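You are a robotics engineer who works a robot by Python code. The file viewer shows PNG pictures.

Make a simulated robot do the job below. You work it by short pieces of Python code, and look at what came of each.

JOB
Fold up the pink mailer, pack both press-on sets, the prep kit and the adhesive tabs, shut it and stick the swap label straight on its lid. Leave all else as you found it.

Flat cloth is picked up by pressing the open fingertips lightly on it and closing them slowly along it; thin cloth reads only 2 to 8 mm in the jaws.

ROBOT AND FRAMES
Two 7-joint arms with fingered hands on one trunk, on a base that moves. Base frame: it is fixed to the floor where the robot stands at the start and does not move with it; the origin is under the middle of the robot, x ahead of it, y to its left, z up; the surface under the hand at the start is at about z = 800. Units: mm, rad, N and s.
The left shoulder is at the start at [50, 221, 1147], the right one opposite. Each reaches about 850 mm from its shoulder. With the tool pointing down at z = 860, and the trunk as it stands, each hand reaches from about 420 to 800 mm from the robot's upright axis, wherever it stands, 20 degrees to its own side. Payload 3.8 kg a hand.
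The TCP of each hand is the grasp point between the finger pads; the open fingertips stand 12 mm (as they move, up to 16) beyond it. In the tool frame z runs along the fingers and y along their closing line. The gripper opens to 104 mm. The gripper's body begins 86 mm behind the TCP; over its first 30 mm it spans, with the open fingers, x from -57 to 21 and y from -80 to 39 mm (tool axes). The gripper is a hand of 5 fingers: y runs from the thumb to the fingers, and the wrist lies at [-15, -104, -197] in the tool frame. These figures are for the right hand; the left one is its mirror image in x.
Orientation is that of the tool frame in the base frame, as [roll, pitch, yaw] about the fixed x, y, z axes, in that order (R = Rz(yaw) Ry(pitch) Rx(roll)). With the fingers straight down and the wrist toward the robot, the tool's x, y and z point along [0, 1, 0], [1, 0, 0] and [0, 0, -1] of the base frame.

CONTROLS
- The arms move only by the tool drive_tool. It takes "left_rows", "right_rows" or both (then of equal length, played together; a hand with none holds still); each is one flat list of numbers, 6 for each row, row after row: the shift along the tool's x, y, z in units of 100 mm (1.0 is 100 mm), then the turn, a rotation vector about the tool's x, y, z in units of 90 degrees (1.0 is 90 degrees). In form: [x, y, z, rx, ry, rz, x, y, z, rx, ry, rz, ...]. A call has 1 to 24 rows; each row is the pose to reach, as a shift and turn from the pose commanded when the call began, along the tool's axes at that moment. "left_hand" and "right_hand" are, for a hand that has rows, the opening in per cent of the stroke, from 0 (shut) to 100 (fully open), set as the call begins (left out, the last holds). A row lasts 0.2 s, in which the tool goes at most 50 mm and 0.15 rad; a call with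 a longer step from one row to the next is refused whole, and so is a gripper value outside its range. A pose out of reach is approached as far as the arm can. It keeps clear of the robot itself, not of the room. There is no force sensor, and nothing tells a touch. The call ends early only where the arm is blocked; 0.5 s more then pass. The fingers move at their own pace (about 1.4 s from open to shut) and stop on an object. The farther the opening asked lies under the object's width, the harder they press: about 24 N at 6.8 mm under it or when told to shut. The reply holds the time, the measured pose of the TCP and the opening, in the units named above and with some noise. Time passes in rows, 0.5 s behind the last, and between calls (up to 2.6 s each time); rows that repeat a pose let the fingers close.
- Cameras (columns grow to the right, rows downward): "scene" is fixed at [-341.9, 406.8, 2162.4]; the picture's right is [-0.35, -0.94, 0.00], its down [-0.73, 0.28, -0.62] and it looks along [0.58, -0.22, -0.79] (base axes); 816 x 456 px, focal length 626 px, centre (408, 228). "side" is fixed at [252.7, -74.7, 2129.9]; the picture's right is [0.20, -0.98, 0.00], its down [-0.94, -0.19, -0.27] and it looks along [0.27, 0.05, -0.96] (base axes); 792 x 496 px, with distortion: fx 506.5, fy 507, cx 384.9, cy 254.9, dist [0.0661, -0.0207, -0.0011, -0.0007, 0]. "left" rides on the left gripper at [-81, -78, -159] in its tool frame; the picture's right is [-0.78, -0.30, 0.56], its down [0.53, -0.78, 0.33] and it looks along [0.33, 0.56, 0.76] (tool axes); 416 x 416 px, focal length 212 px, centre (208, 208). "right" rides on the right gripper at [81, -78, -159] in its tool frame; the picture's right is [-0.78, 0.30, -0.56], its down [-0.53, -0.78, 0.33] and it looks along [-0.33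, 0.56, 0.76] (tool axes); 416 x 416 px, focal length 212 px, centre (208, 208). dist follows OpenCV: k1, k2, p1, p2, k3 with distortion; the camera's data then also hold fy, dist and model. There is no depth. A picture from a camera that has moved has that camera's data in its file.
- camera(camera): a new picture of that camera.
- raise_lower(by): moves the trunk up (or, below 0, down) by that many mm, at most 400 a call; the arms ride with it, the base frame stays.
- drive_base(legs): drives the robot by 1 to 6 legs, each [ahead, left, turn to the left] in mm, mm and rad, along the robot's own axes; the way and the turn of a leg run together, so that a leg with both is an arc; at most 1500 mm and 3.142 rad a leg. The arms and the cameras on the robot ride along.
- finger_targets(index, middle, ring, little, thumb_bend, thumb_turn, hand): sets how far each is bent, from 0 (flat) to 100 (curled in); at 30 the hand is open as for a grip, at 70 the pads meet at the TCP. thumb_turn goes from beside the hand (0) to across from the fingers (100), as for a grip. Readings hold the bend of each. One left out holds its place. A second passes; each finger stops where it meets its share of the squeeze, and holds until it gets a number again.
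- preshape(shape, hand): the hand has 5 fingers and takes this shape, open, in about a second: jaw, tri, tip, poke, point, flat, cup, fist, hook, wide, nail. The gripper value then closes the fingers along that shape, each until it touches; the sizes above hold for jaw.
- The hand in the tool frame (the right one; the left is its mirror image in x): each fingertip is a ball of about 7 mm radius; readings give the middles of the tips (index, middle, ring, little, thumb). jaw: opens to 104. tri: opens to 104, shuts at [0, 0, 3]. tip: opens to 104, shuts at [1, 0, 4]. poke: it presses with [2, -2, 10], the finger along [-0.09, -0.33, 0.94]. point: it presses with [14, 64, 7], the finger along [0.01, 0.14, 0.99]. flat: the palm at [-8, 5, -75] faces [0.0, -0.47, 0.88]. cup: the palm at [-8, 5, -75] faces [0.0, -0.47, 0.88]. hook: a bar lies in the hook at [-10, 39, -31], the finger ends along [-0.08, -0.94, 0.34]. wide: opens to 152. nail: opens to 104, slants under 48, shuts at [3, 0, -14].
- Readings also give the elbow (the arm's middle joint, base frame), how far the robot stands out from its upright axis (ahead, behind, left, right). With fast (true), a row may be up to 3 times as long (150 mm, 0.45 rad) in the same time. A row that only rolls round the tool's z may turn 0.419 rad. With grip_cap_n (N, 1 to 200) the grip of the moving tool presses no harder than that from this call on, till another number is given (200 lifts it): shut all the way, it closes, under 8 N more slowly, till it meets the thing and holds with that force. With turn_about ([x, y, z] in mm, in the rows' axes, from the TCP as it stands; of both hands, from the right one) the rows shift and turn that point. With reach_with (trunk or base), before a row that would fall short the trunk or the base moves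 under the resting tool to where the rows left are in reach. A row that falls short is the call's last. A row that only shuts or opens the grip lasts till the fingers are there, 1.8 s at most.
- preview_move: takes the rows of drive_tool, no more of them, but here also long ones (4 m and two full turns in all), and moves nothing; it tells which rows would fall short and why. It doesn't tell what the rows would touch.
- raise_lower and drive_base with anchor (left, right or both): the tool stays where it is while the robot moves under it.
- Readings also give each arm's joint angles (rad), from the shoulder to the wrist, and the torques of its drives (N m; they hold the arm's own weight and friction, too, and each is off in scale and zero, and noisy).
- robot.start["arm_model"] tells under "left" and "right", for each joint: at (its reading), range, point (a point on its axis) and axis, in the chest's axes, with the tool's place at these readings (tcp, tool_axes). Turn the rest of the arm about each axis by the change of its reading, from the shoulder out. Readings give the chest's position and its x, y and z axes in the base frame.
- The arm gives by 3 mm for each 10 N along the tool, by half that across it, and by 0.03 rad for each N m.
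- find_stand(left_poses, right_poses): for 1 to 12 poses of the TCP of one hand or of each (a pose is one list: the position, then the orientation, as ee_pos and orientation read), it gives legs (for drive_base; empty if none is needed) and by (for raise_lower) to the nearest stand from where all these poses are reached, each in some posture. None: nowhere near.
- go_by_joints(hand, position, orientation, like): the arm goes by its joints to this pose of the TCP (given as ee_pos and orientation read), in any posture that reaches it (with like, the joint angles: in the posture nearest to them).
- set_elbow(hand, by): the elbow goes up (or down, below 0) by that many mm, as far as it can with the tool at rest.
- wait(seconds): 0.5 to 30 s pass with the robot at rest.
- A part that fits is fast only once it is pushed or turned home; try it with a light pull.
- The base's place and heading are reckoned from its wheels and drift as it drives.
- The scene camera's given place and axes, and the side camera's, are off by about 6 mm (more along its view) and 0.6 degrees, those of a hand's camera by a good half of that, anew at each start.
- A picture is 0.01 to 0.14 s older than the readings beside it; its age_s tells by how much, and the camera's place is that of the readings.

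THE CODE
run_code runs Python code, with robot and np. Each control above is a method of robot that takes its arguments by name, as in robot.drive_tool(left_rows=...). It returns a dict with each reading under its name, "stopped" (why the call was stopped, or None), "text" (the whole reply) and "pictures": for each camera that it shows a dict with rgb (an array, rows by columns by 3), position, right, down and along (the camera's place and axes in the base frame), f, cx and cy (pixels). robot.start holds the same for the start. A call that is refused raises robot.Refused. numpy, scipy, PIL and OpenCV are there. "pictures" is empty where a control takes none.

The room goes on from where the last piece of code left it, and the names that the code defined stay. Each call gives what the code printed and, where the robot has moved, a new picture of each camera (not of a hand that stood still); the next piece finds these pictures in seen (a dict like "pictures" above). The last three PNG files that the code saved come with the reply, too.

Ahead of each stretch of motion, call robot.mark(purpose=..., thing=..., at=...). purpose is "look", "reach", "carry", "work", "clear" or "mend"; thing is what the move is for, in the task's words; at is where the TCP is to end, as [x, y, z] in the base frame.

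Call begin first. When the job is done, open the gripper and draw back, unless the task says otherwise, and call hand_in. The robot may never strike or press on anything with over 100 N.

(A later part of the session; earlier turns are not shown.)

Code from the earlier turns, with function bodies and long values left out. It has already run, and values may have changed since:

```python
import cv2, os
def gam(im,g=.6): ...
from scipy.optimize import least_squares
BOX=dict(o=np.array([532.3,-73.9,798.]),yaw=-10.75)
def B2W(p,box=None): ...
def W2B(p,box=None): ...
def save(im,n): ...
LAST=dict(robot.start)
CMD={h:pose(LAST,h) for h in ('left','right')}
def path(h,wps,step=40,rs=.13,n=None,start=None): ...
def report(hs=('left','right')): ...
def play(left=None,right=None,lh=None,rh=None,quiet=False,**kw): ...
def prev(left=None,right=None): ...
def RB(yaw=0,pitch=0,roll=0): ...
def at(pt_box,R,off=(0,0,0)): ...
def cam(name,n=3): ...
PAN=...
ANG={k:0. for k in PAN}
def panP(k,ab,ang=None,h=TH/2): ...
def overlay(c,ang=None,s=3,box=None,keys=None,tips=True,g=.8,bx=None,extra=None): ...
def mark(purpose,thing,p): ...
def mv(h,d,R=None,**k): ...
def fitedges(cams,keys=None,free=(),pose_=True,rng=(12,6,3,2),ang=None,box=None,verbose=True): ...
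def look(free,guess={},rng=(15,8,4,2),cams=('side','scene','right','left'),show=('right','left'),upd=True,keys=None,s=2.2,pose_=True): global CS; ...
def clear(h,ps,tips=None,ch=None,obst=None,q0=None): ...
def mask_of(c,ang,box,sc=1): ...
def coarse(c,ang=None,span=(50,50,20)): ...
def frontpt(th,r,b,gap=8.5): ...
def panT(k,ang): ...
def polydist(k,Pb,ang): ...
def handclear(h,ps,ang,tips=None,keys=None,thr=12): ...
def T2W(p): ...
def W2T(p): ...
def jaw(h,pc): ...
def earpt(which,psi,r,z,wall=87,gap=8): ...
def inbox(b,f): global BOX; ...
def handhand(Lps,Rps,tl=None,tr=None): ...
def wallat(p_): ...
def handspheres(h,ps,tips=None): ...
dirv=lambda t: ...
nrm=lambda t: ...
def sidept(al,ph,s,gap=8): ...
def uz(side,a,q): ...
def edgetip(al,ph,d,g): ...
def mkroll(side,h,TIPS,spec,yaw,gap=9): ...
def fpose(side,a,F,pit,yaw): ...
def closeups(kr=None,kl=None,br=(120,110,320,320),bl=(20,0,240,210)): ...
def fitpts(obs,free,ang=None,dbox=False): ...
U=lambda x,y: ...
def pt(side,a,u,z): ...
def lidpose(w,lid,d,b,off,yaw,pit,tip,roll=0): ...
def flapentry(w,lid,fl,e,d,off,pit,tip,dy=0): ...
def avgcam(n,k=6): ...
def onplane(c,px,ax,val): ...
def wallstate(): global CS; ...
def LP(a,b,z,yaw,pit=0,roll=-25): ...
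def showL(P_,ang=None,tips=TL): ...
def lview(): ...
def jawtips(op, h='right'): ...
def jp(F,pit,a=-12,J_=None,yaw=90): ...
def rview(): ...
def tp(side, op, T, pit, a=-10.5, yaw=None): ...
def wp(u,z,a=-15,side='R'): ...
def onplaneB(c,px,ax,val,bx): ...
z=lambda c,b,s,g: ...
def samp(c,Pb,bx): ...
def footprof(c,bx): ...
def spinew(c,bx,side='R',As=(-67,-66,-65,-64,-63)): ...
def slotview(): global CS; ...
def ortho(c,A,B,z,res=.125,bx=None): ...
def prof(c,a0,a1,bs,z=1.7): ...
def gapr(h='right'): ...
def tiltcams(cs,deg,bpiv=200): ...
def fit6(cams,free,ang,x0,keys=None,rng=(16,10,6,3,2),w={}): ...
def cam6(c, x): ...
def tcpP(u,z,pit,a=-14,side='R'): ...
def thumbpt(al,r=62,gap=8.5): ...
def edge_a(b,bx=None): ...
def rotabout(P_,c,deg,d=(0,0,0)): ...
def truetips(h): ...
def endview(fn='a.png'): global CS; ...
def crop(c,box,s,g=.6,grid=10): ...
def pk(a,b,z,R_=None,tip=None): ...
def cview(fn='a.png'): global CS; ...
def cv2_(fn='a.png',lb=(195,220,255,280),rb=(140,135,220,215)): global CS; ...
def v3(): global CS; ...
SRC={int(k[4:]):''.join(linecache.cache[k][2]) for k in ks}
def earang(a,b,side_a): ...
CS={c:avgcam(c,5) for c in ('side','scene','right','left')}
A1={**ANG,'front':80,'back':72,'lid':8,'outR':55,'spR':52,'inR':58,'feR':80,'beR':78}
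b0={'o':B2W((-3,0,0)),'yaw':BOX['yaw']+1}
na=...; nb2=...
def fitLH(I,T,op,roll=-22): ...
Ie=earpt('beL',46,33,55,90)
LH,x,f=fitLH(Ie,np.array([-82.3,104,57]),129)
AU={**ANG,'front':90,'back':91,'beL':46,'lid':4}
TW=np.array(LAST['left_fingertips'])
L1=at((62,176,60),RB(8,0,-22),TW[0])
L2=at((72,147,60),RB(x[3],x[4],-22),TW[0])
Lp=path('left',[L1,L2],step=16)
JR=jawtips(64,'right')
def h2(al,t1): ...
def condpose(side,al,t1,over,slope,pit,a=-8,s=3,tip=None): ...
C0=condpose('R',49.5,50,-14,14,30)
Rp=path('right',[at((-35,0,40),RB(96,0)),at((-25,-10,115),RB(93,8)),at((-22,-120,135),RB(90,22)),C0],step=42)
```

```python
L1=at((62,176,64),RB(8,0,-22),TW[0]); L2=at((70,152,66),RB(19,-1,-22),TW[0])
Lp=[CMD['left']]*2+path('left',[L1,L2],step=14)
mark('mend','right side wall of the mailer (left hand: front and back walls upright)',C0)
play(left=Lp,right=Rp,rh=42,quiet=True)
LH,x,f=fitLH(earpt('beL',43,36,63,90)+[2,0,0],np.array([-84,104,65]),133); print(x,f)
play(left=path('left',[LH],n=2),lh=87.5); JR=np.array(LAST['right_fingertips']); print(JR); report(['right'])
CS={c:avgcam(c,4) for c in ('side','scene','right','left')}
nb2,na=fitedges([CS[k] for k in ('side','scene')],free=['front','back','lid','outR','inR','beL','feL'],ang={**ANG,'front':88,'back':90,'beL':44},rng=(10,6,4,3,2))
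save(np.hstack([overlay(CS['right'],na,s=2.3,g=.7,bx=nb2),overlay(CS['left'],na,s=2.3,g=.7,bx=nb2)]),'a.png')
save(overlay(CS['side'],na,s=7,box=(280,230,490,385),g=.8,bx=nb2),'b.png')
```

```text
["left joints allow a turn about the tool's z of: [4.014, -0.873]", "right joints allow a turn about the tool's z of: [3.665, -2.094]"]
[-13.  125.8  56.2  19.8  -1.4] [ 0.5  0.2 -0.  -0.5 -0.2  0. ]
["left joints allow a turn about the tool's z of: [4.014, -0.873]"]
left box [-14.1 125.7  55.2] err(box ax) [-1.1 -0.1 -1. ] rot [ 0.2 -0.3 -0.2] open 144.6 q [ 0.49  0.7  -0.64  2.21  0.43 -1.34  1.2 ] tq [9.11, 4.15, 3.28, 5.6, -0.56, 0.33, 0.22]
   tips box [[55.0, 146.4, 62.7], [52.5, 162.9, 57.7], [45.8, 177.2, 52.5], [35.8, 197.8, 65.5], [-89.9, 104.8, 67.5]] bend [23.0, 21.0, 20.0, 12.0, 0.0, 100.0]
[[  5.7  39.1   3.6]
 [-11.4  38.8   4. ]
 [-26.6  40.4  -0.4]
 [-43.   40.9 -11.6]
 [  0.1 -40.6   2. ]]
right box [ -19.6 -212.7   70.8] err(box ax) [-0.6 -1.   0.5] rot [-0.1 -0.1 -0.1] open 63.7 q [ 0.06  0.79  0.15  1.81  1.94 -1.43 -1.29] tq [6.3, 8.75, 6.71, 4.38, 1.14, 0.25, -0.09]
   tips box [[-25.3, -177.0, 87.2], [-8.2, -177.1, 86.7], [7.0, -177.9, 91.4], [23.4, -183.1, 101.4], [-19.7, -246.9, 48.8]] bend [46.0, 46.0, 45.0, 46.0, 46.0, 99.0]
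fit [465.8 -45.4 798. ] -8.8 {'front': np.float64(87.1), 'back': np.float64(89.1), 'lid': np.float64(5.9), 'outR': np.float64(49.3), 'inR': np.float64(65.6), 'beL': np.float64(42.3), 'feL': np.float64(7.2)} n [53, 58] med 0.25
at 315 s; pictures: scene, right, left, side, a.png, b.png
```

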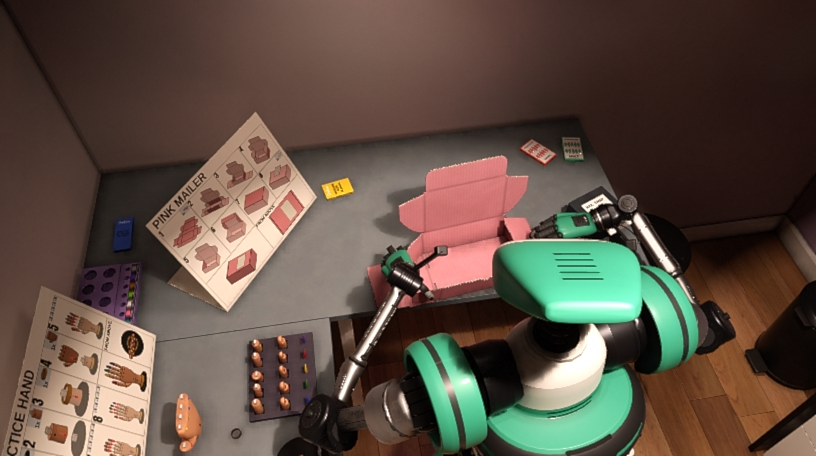

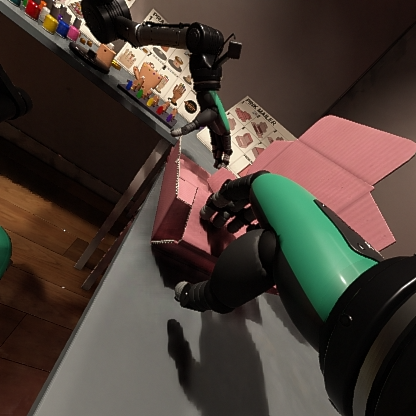

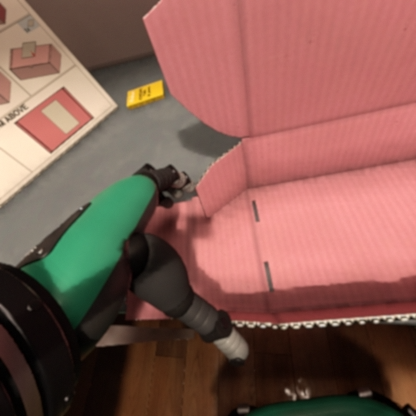

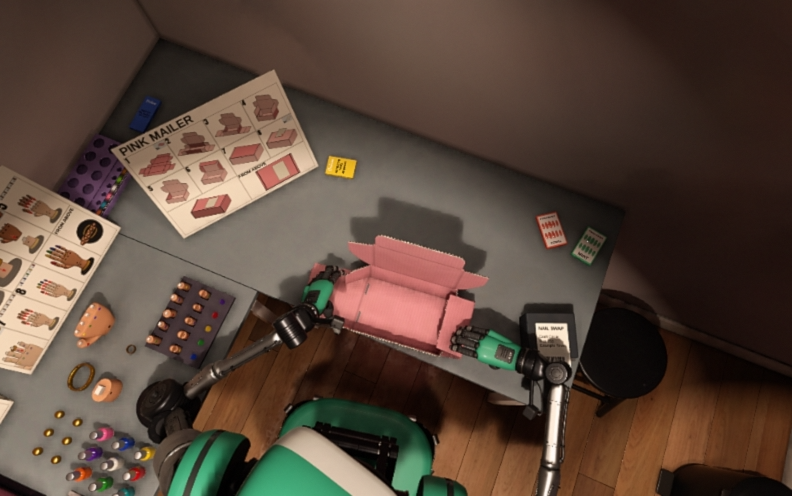

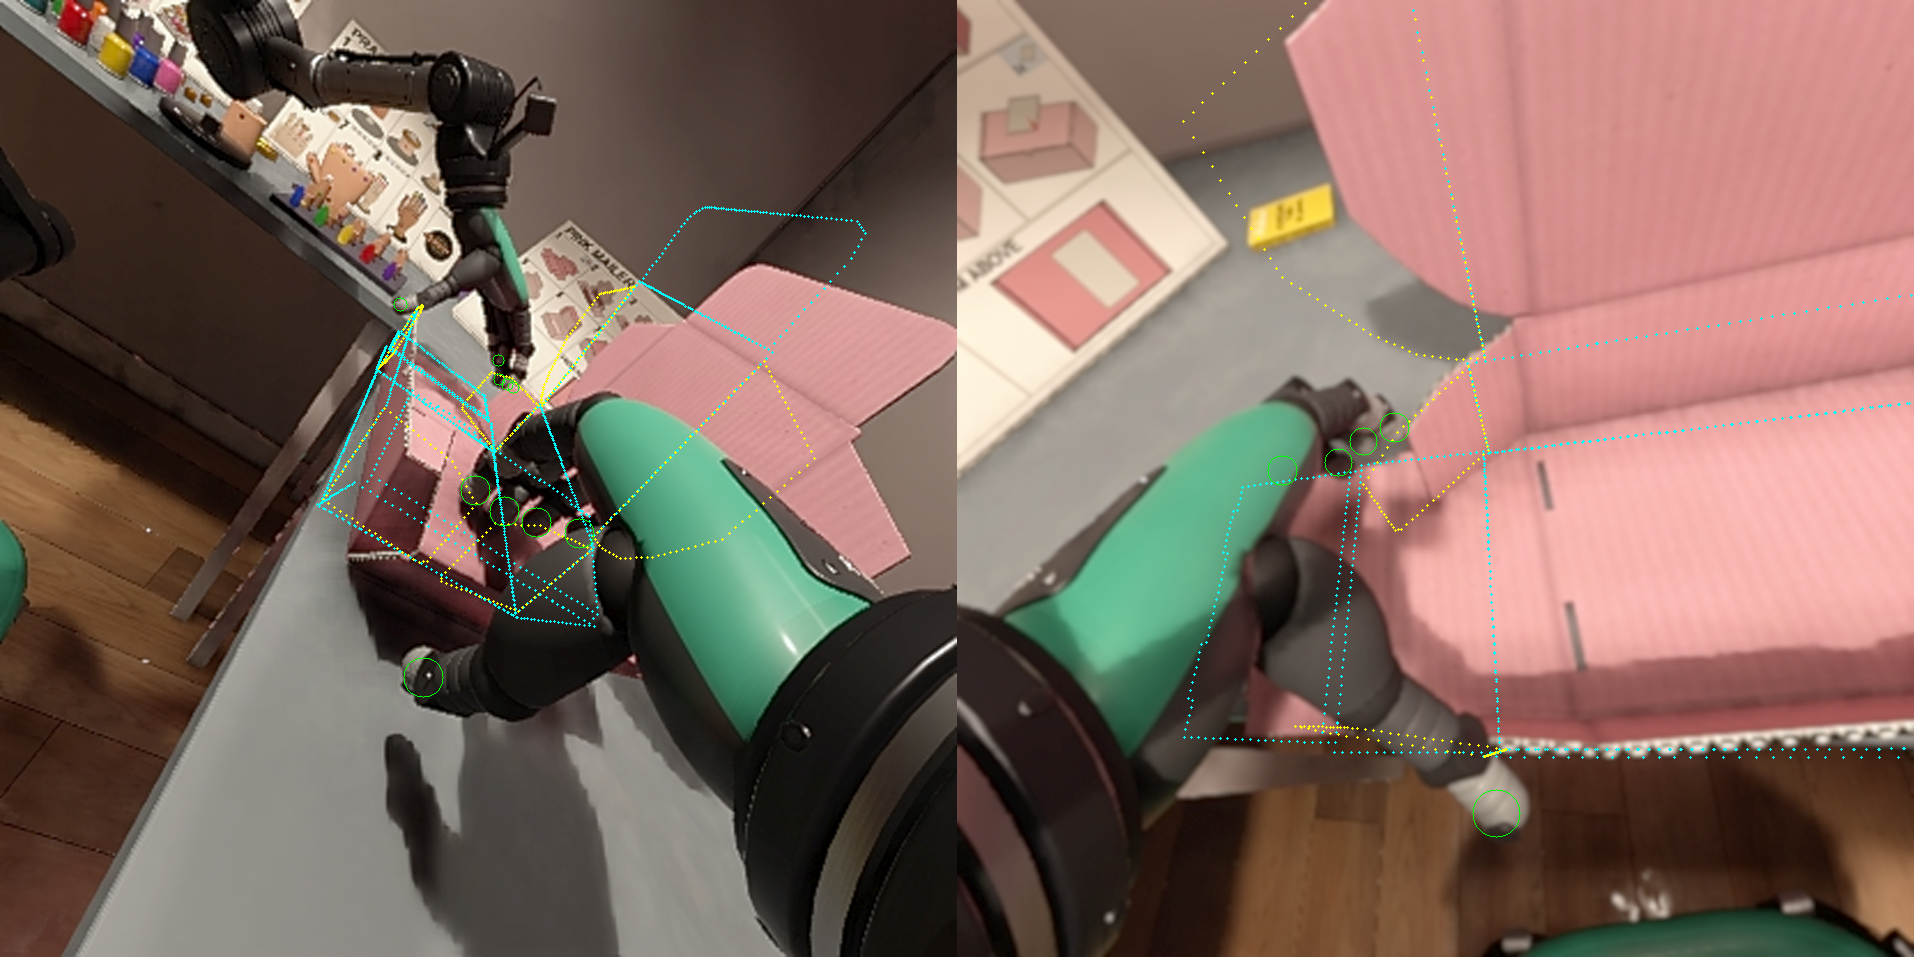

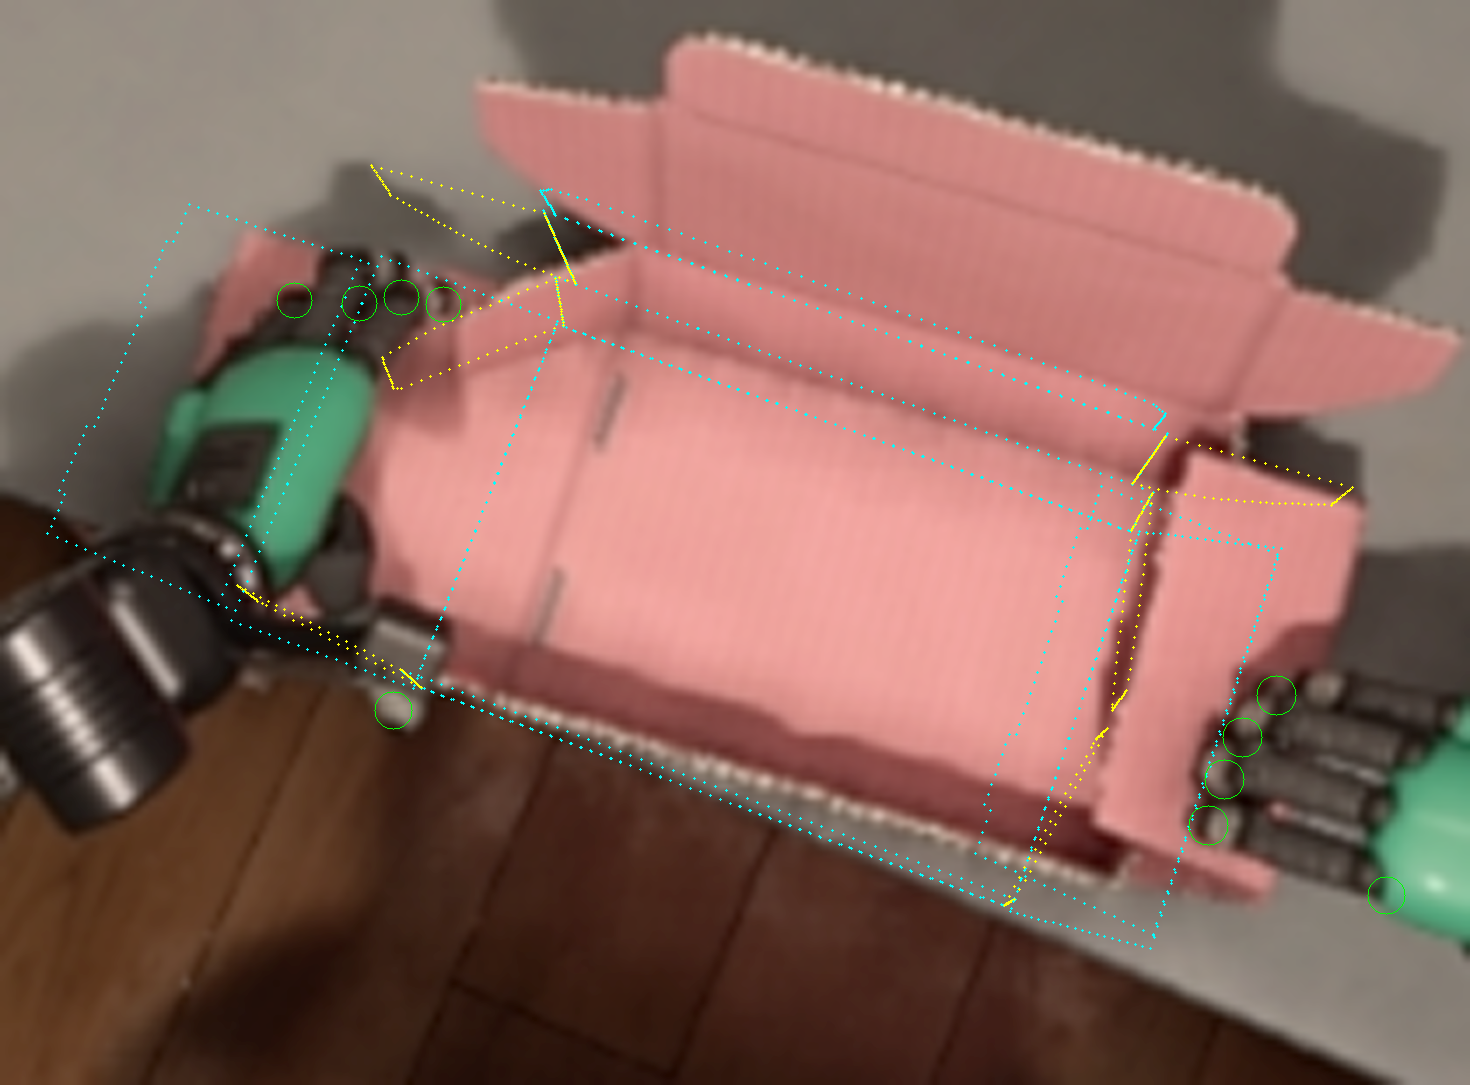

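```python
import inspect
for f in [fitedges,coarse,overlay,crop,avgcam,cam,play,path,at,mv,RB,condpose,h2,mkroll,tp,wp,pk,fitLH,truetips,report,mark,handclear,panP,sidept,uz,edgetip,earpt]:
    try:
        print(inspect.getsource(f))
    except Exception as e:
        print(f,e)
print(BOX,ANG)
```

```text
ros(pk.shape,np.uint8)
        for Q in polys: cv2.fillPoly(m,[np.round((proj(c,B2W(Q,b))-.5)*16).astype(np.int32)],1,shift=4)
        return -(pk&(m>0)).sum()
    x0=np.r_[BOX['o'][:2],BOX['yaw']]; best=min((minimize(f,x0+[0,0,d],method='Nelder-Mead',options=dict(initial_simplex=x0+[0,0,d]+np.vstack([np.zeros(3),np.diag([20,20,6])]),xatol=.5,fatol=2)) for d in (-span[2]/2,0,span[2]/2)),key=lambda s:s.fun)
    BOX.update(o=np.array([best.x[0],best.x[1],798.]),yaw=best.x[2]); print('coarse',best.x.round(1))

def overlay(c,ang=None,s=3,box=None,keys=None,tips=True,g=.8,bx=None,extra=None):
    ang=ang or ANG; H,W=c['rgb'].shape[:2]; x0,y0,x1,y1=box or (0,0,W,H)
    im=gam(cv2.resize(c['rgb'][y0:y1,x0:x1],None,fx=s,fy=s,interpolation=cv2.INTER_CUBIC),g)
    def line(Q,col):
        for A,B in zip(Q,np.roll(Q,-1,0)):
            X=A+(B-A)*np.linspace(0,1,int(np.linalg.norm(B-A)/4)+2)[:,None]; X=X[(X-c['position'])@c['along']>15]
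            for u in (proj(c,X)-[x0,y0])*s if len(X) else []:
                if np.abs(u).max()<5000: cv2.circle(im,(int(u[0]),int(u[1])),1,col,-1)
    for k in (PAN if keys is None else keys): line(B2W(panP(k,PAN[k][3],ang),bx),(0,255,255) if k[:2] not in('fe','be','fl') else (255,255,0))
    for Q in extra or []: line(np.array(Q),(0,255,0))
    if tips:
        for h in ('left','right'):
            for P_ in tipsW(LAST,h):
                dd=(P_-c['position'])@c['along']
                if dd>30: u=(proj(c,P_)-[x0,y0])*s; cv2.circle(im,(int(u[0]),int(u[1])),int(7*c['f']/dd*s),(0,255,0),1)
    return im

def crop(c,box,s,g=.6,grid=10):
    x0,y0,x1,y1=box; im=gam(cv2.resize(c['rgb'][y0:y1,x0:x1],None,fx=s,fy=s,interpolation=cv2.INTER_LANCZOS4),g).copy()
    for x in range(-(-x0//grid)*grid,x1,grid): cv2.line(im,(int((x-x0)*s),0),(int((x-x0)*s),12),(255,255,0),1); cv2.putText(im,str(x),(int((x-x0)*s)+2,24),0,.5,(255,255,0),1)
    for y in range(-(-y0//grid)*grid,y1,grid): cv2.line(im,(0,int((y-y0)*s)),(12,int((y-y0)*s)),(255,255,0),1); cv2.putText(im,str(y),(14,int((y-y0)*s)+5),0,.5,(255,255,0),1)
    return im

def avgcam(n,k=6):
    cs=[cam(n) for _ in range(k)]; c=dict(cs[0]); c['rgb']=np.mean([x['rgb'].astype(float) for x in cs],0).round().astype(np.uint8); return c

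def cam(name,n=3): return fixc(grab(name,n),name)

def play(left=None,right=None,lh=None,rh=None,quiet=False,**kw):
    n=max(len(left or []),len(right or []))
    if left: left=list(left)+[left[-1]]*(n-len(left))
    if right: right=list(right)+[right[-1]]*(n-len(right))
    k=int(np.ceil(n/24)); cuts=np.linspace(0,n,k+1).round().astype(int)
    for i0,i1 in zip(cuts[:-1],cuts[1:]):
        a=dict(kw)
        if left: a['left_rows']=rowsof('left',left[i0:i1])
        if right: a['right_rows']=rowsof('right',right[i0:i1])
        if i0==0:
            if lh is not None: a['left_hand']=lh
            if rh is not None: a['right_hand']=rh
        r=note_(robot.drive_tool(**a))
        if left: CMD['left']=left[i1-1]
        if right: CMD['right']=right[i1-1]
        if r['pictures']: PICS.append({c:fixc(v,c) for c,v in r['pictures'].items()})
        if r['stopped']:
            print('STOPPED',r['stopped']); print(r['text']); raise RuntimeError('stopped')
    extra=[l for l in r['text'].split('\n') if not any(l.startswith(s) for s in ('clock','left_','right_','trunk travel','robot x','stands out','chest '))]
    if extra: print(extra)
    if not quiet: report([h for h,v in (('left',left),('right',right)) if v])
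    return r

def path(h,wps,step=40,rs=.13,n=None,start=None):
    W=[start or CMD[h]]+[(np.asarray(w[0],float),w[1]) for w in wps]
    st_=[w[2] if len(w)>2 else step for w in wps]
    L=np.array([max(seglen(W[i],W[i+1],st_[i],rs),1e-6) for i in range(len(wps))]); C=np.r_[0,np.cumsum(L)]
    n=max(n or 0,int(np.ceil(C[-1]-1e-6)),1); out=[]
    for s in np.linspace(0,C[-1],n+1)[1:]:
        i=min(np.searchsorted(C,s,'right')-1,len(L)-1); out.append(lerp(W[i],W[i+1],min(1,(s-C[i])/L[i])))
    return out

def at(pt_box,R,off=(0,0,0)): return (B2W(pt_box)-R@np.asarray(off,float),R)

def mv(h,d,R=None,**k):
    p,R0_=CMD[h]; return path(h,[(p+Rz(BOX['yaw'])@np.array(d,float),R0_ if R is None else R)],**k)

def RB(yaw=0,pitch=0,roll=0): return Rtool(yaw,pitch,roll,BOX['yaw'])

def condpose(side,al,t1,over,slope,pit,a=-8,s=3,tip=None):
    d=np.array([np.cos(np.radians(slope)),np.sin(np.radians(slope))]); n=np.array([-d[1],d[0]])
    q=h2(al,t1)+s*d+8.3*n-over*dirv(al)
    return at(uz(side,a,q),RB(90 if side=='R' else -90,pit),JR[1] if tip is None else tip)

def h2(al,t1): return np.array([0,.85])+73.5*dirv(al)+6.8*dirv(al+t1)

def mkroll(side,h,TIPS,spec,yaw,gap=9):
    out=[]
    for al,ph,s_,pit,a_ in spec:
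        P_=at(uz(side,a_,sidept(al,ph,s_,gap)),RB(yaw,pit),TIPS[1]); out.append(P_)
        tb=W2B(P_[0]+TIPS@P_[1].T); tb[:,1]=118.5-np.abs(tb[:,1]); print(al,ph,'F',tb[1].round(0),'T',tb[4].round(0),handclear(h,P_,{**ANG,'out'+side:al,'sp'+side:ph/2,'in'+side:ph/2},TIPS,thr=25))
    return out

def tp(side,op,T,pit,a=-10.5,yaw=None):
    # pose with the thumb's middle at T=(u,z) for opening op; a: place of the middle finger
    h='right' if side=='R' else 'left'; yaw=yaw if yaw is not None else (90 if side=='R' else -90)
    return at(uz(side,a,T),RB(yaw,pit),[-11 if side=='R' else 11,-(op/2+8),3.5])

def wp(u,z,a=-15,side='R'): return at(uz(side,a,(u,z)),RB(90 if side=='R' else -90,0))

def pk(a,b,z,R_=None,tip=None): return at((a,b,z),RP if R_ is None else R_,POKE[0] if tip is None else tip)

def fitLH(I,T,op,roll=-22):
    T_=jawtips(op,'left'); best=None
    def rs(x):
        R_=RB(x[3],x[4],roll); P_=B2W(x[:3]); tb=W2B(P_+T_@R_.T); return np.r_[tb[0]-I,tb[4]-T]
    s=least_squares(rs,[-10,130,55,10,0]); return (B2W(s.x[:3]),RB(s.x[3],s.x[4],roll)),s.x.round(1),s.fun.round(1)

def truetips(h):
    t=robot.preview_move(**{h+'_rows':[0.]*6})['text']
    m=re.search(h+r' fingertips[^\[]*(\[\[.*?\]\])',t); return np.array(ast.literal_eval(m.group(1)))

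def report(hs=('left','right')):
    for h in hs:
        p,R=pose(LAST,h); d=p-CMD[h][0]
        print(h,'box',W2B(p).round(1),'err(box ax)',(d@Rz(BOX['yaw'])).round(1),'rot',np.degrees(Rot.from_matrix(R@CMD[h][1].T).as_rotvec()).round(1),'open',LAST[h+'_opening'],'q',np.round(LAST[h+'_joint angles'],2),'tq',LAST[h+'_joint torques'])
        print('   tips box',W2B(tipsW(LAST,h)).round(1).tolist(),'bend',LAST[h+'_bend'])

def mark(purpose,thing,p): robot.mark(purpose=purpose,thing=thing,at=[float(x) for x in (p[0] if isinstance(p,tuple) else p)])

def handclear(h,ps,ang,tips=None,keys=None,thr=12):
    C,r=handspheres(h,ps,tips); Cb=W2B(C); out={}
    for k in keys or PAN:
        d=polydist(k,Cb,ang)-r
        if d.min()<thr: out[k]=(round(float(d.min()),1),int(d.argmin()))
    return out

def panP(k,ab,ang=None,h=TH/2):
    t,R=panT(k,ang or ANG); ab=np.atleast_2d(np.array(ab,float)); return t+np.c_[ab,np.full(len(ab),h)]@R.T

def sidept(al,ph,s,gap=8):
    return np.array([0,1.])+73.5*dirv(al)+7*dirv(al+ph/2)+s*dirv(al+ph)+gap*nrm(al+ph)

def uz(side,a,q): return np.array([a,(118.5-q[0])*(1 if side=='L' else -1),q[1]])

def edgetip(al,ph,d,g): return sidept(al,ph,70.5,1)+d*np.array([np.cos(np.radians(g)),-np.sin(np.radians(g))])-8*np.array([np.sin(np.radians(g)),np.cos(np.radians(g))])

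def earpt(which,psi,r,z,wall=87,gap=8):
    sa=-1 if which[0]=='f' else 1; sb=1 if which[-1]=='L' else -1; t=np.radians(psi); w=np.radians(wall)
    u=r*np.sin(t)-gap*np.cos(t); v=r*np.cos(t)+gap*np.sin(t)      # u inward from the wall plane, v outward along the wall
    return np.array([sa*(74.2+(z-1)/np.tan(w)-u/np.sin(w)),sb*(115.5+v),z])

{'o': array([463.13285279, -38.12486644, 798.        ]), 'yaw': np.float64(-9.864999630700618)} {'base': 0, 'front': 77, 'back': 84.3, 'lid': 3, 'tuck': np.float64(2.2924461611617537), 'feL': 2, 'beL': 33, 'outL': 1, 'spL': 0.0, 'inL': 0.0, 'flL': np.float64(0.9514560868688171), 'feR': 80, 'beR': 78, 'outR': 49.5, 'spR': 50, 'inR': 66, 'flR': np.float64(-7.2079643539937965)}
at 315 s; pictures: none, as the robot has not moved
```

```python
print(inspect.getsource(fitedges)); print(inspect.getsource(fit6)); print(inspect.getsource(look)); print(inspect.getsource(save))
CS={n:avgcam(n,6) for n in ('side','scene','left','right')}
g=dict(o=np.array([474.,-72,798]),yaw=-6.)
A0={**ANG,'front':86,'back':82,'beL':40,'feL':2}
save('a.png',overlay(CS['side'],A0,s=3,box=(220,150,560,420),bx=g))
save('b.png',overlay(CS['scene'],A0,s=4,box=(280,150,560,380),bx=g))
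save('c.png',np.hstack([gam(cv2.resize(CS[n]['rgb'],None,fx=2,fy=2,interpolation=cv2.INTER_CUBIC),.8) for n in ('left','right')]))
```

```text
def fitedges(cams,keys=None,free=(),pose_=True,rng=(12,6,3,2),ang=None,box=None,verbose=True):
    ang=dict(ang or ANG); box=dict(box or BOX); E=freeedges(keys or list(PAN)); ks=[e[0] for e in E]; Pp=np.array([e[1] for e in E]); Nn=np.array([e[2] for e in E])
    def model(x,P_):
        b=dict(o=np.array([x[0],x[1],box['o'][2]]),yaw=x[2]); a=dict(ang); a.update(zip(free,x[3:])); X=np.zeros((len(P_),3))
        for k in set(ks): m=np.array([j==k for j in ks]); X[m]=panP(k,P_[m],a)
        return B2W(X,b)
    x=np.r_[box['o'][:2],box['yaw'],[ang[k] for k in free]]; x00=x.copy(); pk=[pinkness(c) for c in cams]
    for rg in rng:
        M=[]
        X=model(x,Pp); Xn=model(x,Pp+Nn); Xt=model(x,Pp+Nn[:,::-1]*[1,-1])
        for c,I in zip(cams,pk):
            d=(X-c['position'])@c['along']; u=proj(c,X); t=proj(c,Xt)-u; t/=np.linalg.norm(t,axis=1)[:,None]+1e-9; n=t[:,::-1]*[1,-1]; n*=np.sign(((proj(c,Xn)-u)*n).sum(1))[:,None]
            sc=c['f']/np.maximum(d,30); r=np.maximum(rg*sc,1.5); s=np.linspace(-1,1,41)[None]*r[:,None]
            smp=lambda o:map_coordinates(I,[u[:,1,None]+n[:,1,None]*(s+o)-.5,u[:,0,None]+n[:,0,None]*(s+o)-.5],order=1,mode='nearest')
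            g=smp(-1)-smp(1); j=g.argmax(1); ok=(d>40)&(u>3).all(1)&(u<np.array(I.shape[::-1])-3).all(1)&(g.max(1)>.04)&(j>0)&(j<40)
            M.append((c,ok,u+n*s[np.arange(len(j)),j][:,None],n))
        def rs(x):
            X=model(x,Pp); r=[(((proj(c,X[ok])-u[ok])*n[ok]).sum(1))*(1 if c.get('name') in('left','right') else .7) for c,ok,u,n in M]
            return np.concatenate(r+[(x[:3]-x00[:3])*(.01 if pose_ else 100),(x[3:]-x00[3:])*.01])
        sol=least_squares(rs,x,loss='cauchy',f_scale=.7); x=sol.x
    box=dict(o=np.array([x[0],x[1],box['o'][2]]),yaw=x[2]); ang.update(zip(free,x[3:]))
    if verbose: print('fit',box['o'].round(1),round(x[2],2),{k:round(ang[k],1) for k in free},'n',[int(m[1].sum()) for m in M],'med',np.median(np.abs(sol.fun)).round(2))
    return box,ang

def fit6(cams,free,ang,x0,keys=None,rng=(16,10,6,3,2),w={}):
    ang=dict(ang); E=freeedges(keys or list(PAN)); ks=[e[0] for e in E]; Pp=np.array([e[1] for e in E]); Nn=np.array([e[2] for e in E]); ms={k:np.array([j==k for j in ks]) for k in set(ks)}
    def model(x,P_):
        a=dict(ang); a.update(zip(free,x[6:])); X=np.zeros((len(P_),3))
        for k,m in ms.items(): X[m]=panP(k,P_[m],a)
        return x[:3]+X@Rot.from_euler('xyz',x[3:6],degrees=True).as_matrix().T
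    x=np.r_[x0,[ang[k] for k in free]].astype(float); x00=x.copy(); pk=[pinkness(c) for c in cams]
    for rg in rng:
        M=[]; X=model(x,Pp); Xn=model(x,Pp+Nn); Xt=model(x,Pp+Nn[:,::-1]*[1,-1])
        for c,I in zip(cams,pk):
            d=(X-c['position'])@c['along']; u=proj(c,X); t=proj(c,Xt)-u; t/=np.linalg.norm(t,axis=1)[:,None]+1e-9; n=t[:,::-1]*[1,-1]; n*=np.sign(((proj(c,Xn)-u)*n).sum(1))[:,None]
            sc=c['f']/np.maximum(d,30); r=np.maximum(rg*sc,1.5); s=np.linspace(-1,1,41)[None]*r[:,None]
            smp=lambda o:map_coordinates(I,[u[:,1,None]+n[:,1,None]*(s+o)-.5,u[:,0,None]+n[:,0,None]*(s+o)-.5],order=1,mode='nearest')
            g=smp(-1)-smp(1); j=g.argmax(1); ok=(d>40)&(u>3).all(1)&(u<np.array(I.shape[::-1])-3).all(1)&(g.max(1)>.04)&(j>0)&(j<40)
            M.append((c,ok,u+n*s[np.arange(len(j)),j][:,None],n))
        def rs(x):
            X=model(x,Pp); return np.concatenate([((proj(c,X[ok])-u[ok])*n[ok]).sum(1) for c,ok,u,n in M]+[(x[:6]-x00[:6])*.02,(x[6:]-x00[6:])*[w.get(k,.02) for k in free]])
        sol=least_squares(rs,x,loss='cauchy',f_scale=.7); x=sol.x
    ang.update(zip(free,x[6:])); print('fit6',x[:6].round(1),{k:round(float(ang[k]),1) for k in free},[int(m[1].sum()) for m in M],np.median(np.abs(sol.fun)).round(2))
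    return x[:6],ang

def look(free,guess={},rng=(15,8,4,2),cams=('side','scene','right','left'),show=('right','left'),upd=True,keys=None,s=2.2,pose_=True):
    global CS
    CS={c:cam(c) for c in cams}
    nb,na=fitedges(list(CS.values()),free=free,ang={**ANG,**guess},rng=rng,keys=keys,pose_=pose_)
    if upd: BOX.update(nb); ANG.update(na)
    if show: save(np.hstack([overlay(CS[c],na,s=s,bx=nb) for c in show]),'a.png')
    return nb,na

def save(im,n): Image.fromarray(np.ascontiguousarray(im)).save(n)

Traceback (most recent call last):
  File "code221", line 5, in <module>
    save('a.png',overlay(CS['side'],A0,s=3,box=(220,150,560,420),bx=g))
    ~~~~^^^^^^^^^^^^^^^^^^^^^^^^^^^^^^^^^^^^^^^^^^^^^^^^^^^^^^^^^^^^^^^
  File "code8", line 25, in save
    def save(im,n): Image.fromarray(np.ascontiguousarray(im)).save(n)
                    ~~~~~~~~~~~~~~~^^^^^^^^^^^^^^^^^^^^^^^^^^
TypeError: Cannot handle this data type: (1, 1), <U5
at 315 s; pictures: none, as the robot has not moved
```

```python
save(overlay(CS['side'],A0,s=3,box=(220,100,560,400),bx=g),'a.png')
save(overlay(CS['scene'],A0,s=4,box=(280,150,560,380),bx=g),'b.png')
save(np.hstack([gam(cv2.resize(CS[n]['rgb'],None,fx=2,fy=2,interpolation=cv2.INTER_CUBIC),.8) for n in ('left','right')]),'c.png')
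```

```text
at 315 s; pictures: a.png, b.png, c.png
```

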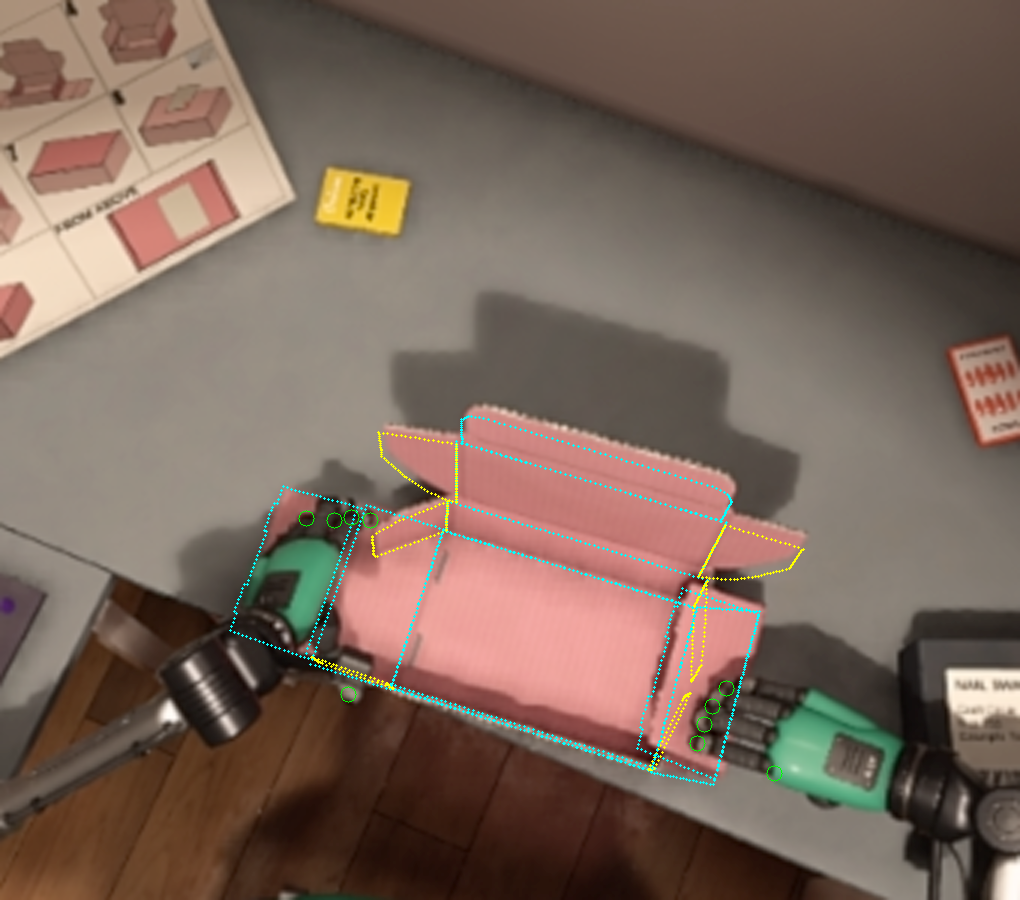

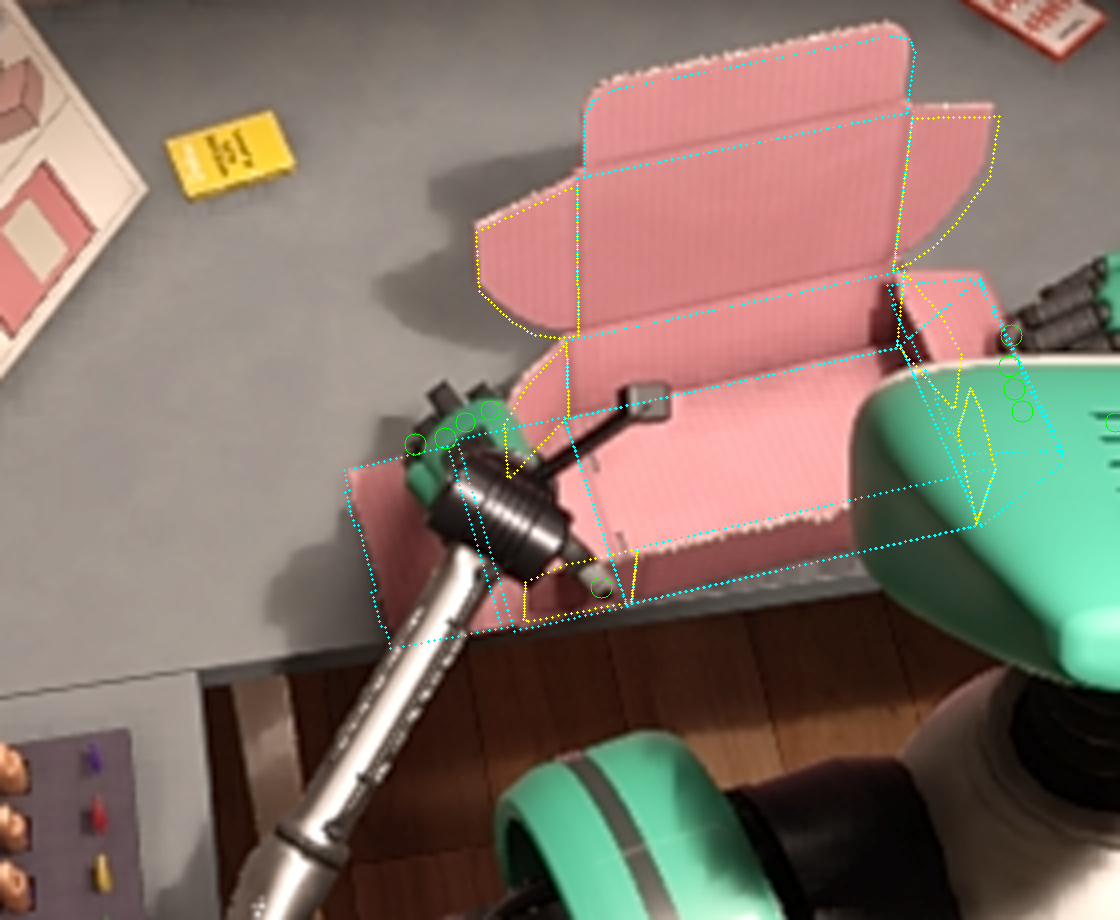

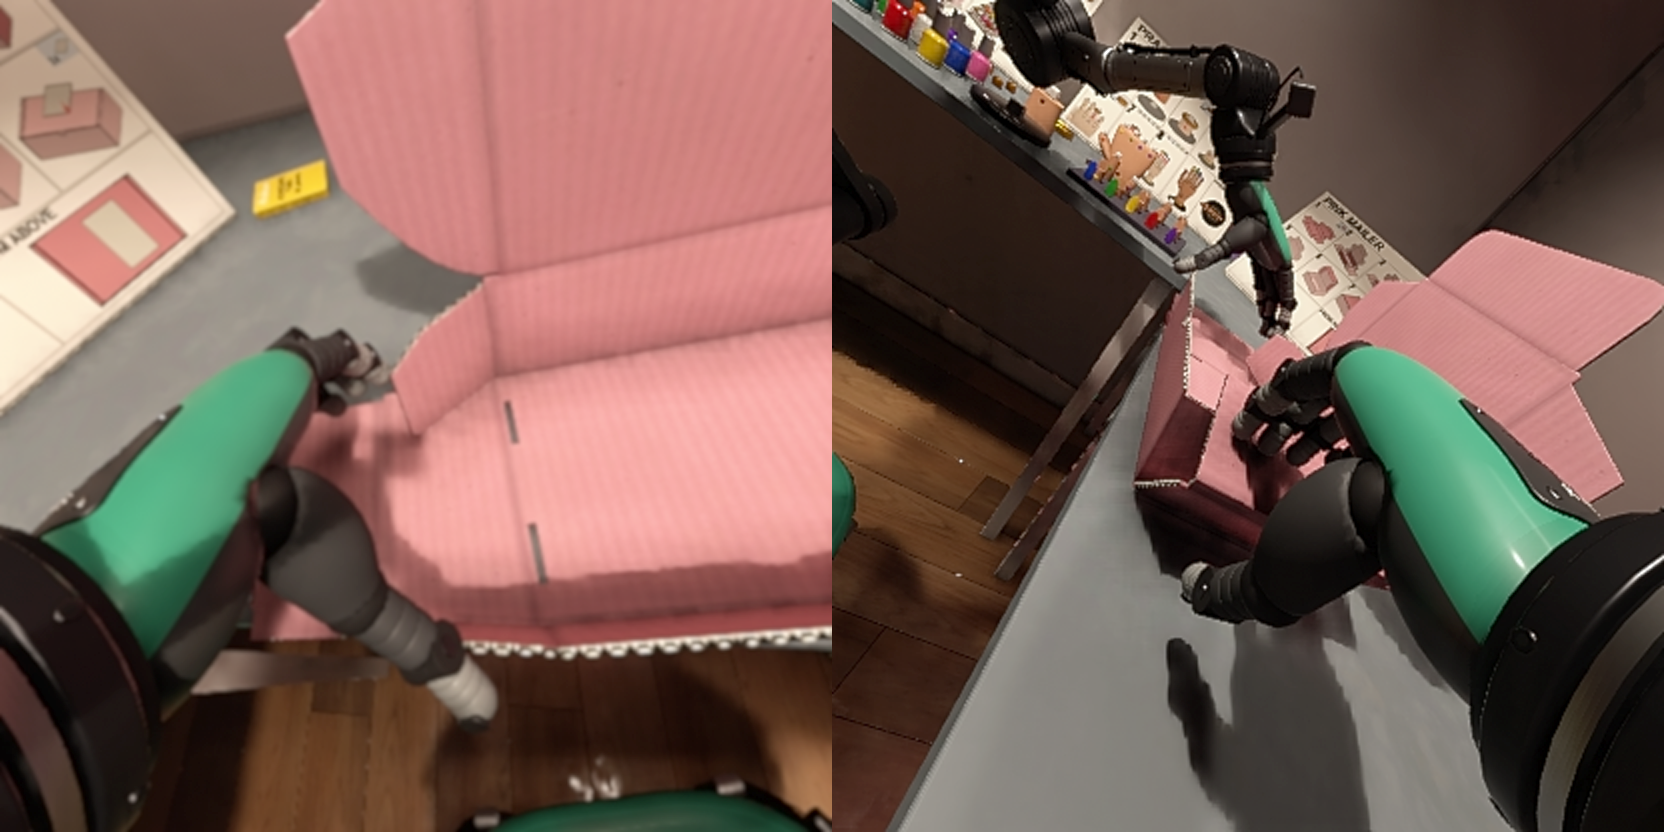

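```python
nb,na=fitedges([CS['side'],CS['scene'],CS['left']],free=['front','back','lid','beL','feL','outR','inR','flR','flL','tuck'],box=g,ang={**A0,'back':79},rng=(10,6,4,3,2))
nb2,na2=fitedges([CS['side'],CS['scene'],CS['left'],CS['right']],free=['front','back','lid','beL','feL','outR','inR','flR','flL','tuck','feR','beR'],box=nb,ang=na,rng=(6,4,3,2))
save(overlay(CS['side'],na2,s=3,box=(280,200,520,380),bx=nb2),'a.png')
save(np.hstack([overlay(CS[n],na2,s=2.2,bx=nb2) for n in ('left','right')]),'c.png')
```

```text
fit [479.1 -75.  798. ] -4.81 {'front': np.float64(82.1), 'back': np.float64(79.8), 'lid': np.float64(6.4), 'beL': np.float64(37.2), 'feL': np.float64(6.6), 'outR': np.float64(54.4), 'inR': np.float64(58.2), 'flR': np.float64(-6.6), 'flL': np.float64(-2.2), 'tuck': np.float64(-1.1)} n [195, 191, 71] med 0.28
fit [478.  -74.8 798. ] -5.05 {'front': np.float64(82.7), 'back': np.float64(79.3), 'lid': np.float64(6.1), 'beL': np.float64(37.7), 'feL': np.float64(6.0), 'outR': np.float64(53.6), 'inR': np.float64(58.8), 'flR': np.float64(-7.4), 'flL': np.float64(-0.7), 'tuck': np.float64(1.3), 'feR': np.float64(440.4), 'beR': np.float64(63.6)} n [193, 190, 68, 136] med 0.33
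at 315 s; pictures: a.png, c.png
```

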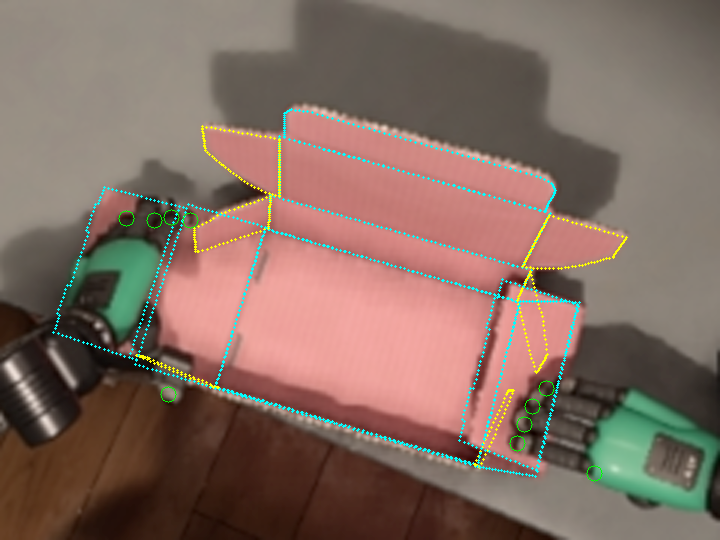

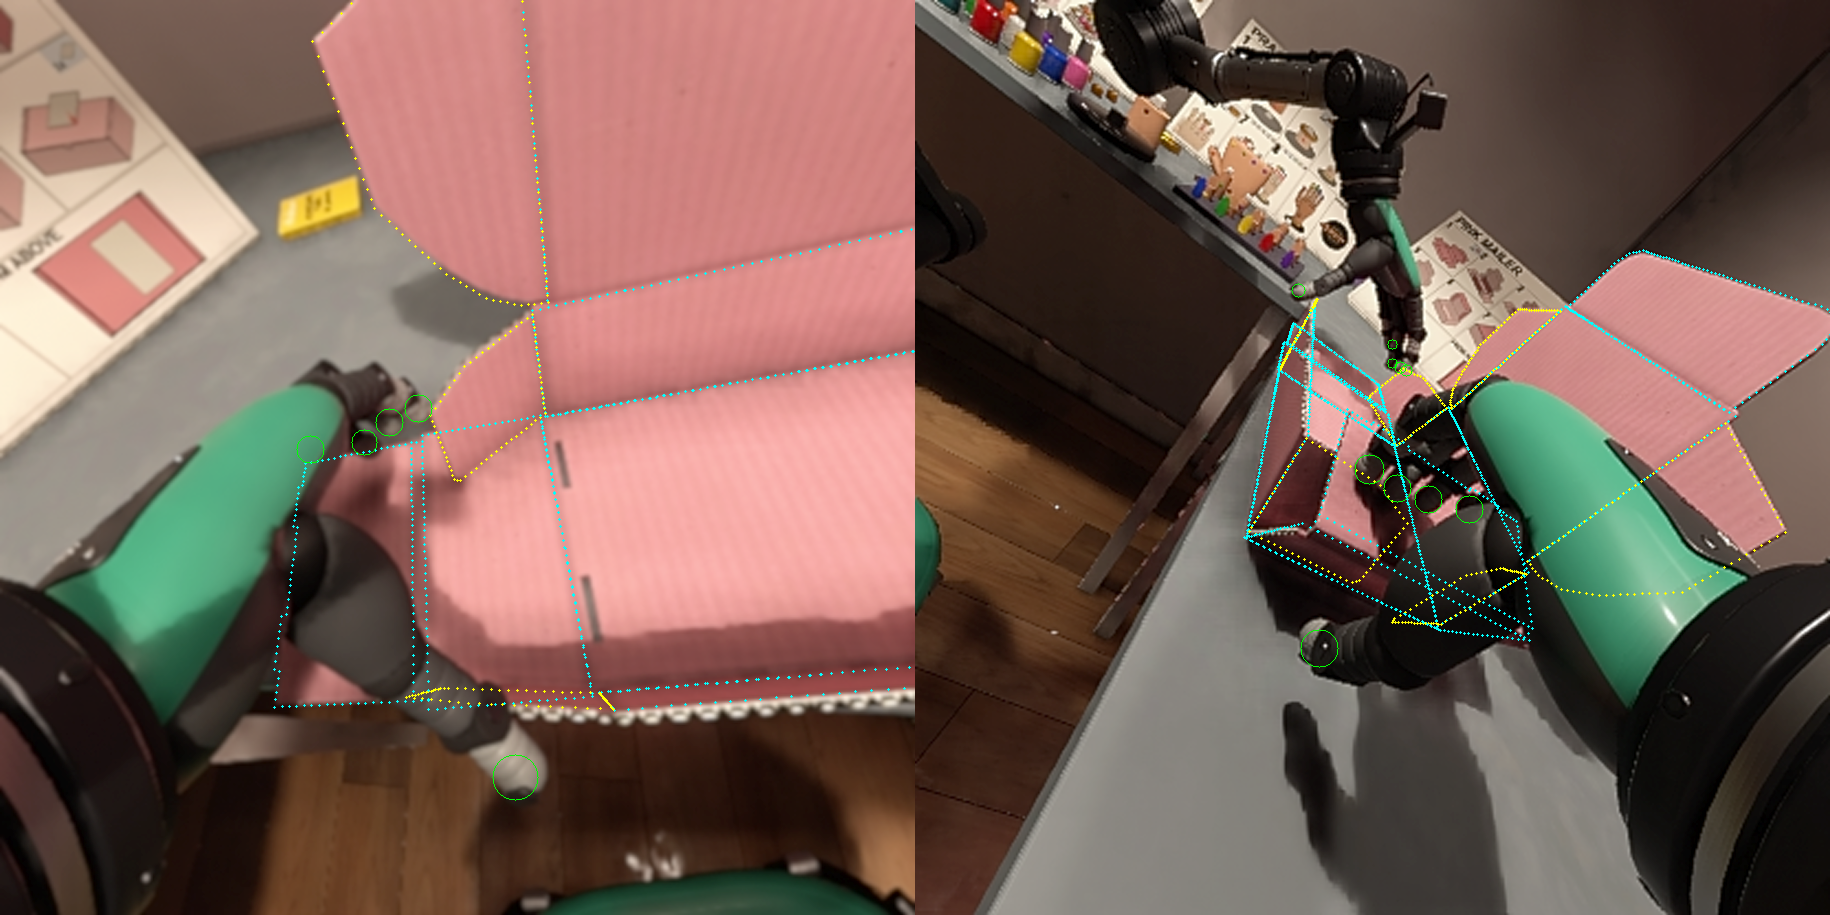

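```python
import time
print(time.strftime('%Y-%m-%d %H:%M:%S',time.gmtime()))
BOX.update(nb2); BOX['o']=B2W((0.5,-0.5,0)); ANG.update(na2); ANG.update(feR=80,beR=72)
print(BOX,{k:round(float(v),1) for k,v in ANG.items()})
report()
print('edge a at b=-118,0,118,190,265:',[round(edge_a(b,BOX),1) for b in (-118,0,118,190,265)])
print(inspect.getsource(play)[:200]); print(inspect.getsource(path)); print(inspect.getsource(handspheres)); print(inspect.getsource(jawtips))
for k in PAN: print(k,PAN[k][0],np.round(PAN[k][1],1),np.round(PAN[k][2],1),np.round(PAN[k][3],1).tolist())
```

```text
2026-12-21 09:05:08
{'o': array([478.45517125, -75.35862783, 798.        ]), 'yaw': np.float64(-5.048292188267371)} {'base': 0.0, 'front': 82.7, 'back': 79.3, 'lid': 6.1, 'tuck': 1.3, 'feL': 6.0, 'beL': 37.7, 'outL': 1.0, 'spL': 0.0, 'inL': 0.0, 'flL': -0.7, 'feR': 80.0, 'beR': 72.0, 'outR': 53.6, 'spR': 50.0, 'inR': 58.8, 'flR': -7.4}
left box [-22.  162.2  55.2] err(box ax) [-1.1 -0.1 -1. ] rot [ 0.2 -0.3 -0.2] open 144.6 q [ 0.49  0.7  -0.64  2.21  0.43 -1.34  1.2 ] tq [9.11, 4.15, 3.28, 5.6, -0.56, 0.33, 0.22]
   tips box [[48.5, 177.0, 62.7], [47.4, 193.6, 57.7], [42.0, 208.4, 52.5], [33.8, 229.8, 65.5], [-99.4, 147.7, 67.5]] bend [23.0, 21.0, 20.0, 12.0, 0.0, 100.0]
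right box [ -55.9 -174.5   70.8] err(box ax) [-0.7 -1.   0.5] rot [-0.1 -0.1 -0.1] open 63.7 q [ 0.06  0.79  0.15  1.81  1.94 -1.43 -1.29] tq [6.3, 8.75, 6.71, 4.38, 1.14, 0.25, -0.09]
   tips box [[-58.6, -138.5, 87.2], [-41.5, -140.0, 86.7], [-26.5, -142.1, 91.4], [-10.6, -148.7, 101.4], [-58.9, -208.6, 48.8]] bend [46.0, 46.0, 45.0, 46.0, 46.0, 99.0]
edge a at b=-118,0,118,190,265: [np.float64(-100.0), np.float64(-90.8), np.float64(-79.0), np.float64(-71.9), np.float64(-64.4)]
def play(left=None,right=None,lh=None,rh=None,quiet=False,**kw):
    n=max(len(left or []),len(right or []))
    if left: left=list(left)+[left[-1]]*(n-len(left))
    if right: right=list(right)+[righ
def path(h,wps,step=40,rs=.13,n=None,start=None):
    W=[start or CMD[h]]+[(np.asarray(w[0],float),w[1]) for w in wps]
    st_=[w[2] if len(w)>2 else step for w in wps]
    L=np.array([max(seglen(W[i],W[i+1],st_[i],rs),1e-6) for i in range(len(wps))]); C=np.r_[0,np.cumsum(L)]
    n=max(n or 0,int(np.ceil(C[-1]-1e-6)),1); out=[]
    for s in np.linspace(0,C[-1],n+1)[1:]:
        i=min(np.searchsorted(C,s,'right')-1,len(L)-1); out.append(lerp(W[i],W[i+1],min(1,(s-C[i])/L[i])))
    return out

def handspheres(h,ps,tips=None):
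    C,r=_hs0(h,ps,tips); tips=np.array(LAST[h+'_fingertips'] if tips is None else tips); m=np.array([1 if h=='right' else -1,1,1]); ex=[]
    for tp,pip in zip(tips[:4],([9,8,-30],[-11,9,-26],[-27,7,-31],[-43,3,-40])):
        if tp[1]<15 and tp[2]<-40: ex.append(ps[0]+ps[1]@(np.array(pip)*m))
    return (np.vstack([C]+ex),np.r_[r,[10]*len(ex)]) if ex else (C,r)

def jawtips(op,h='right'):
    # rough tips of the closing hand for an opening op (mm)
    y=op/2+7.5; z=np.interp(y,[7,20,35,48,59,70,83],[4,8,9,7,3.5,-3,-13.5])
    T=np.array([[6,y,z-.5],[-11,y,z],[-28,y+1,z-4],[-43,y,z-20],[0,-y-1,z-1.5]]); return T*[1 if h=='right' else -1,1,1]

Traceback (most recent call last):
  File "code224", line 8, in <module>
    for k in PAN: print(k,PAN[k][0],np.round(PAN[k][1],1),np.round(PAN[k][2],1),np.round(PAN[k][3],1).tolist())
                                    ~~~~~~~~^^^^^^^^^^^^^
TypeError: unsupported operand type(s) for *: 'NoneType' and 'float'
at 315 s; pictures: none, as the robot has not moved
```

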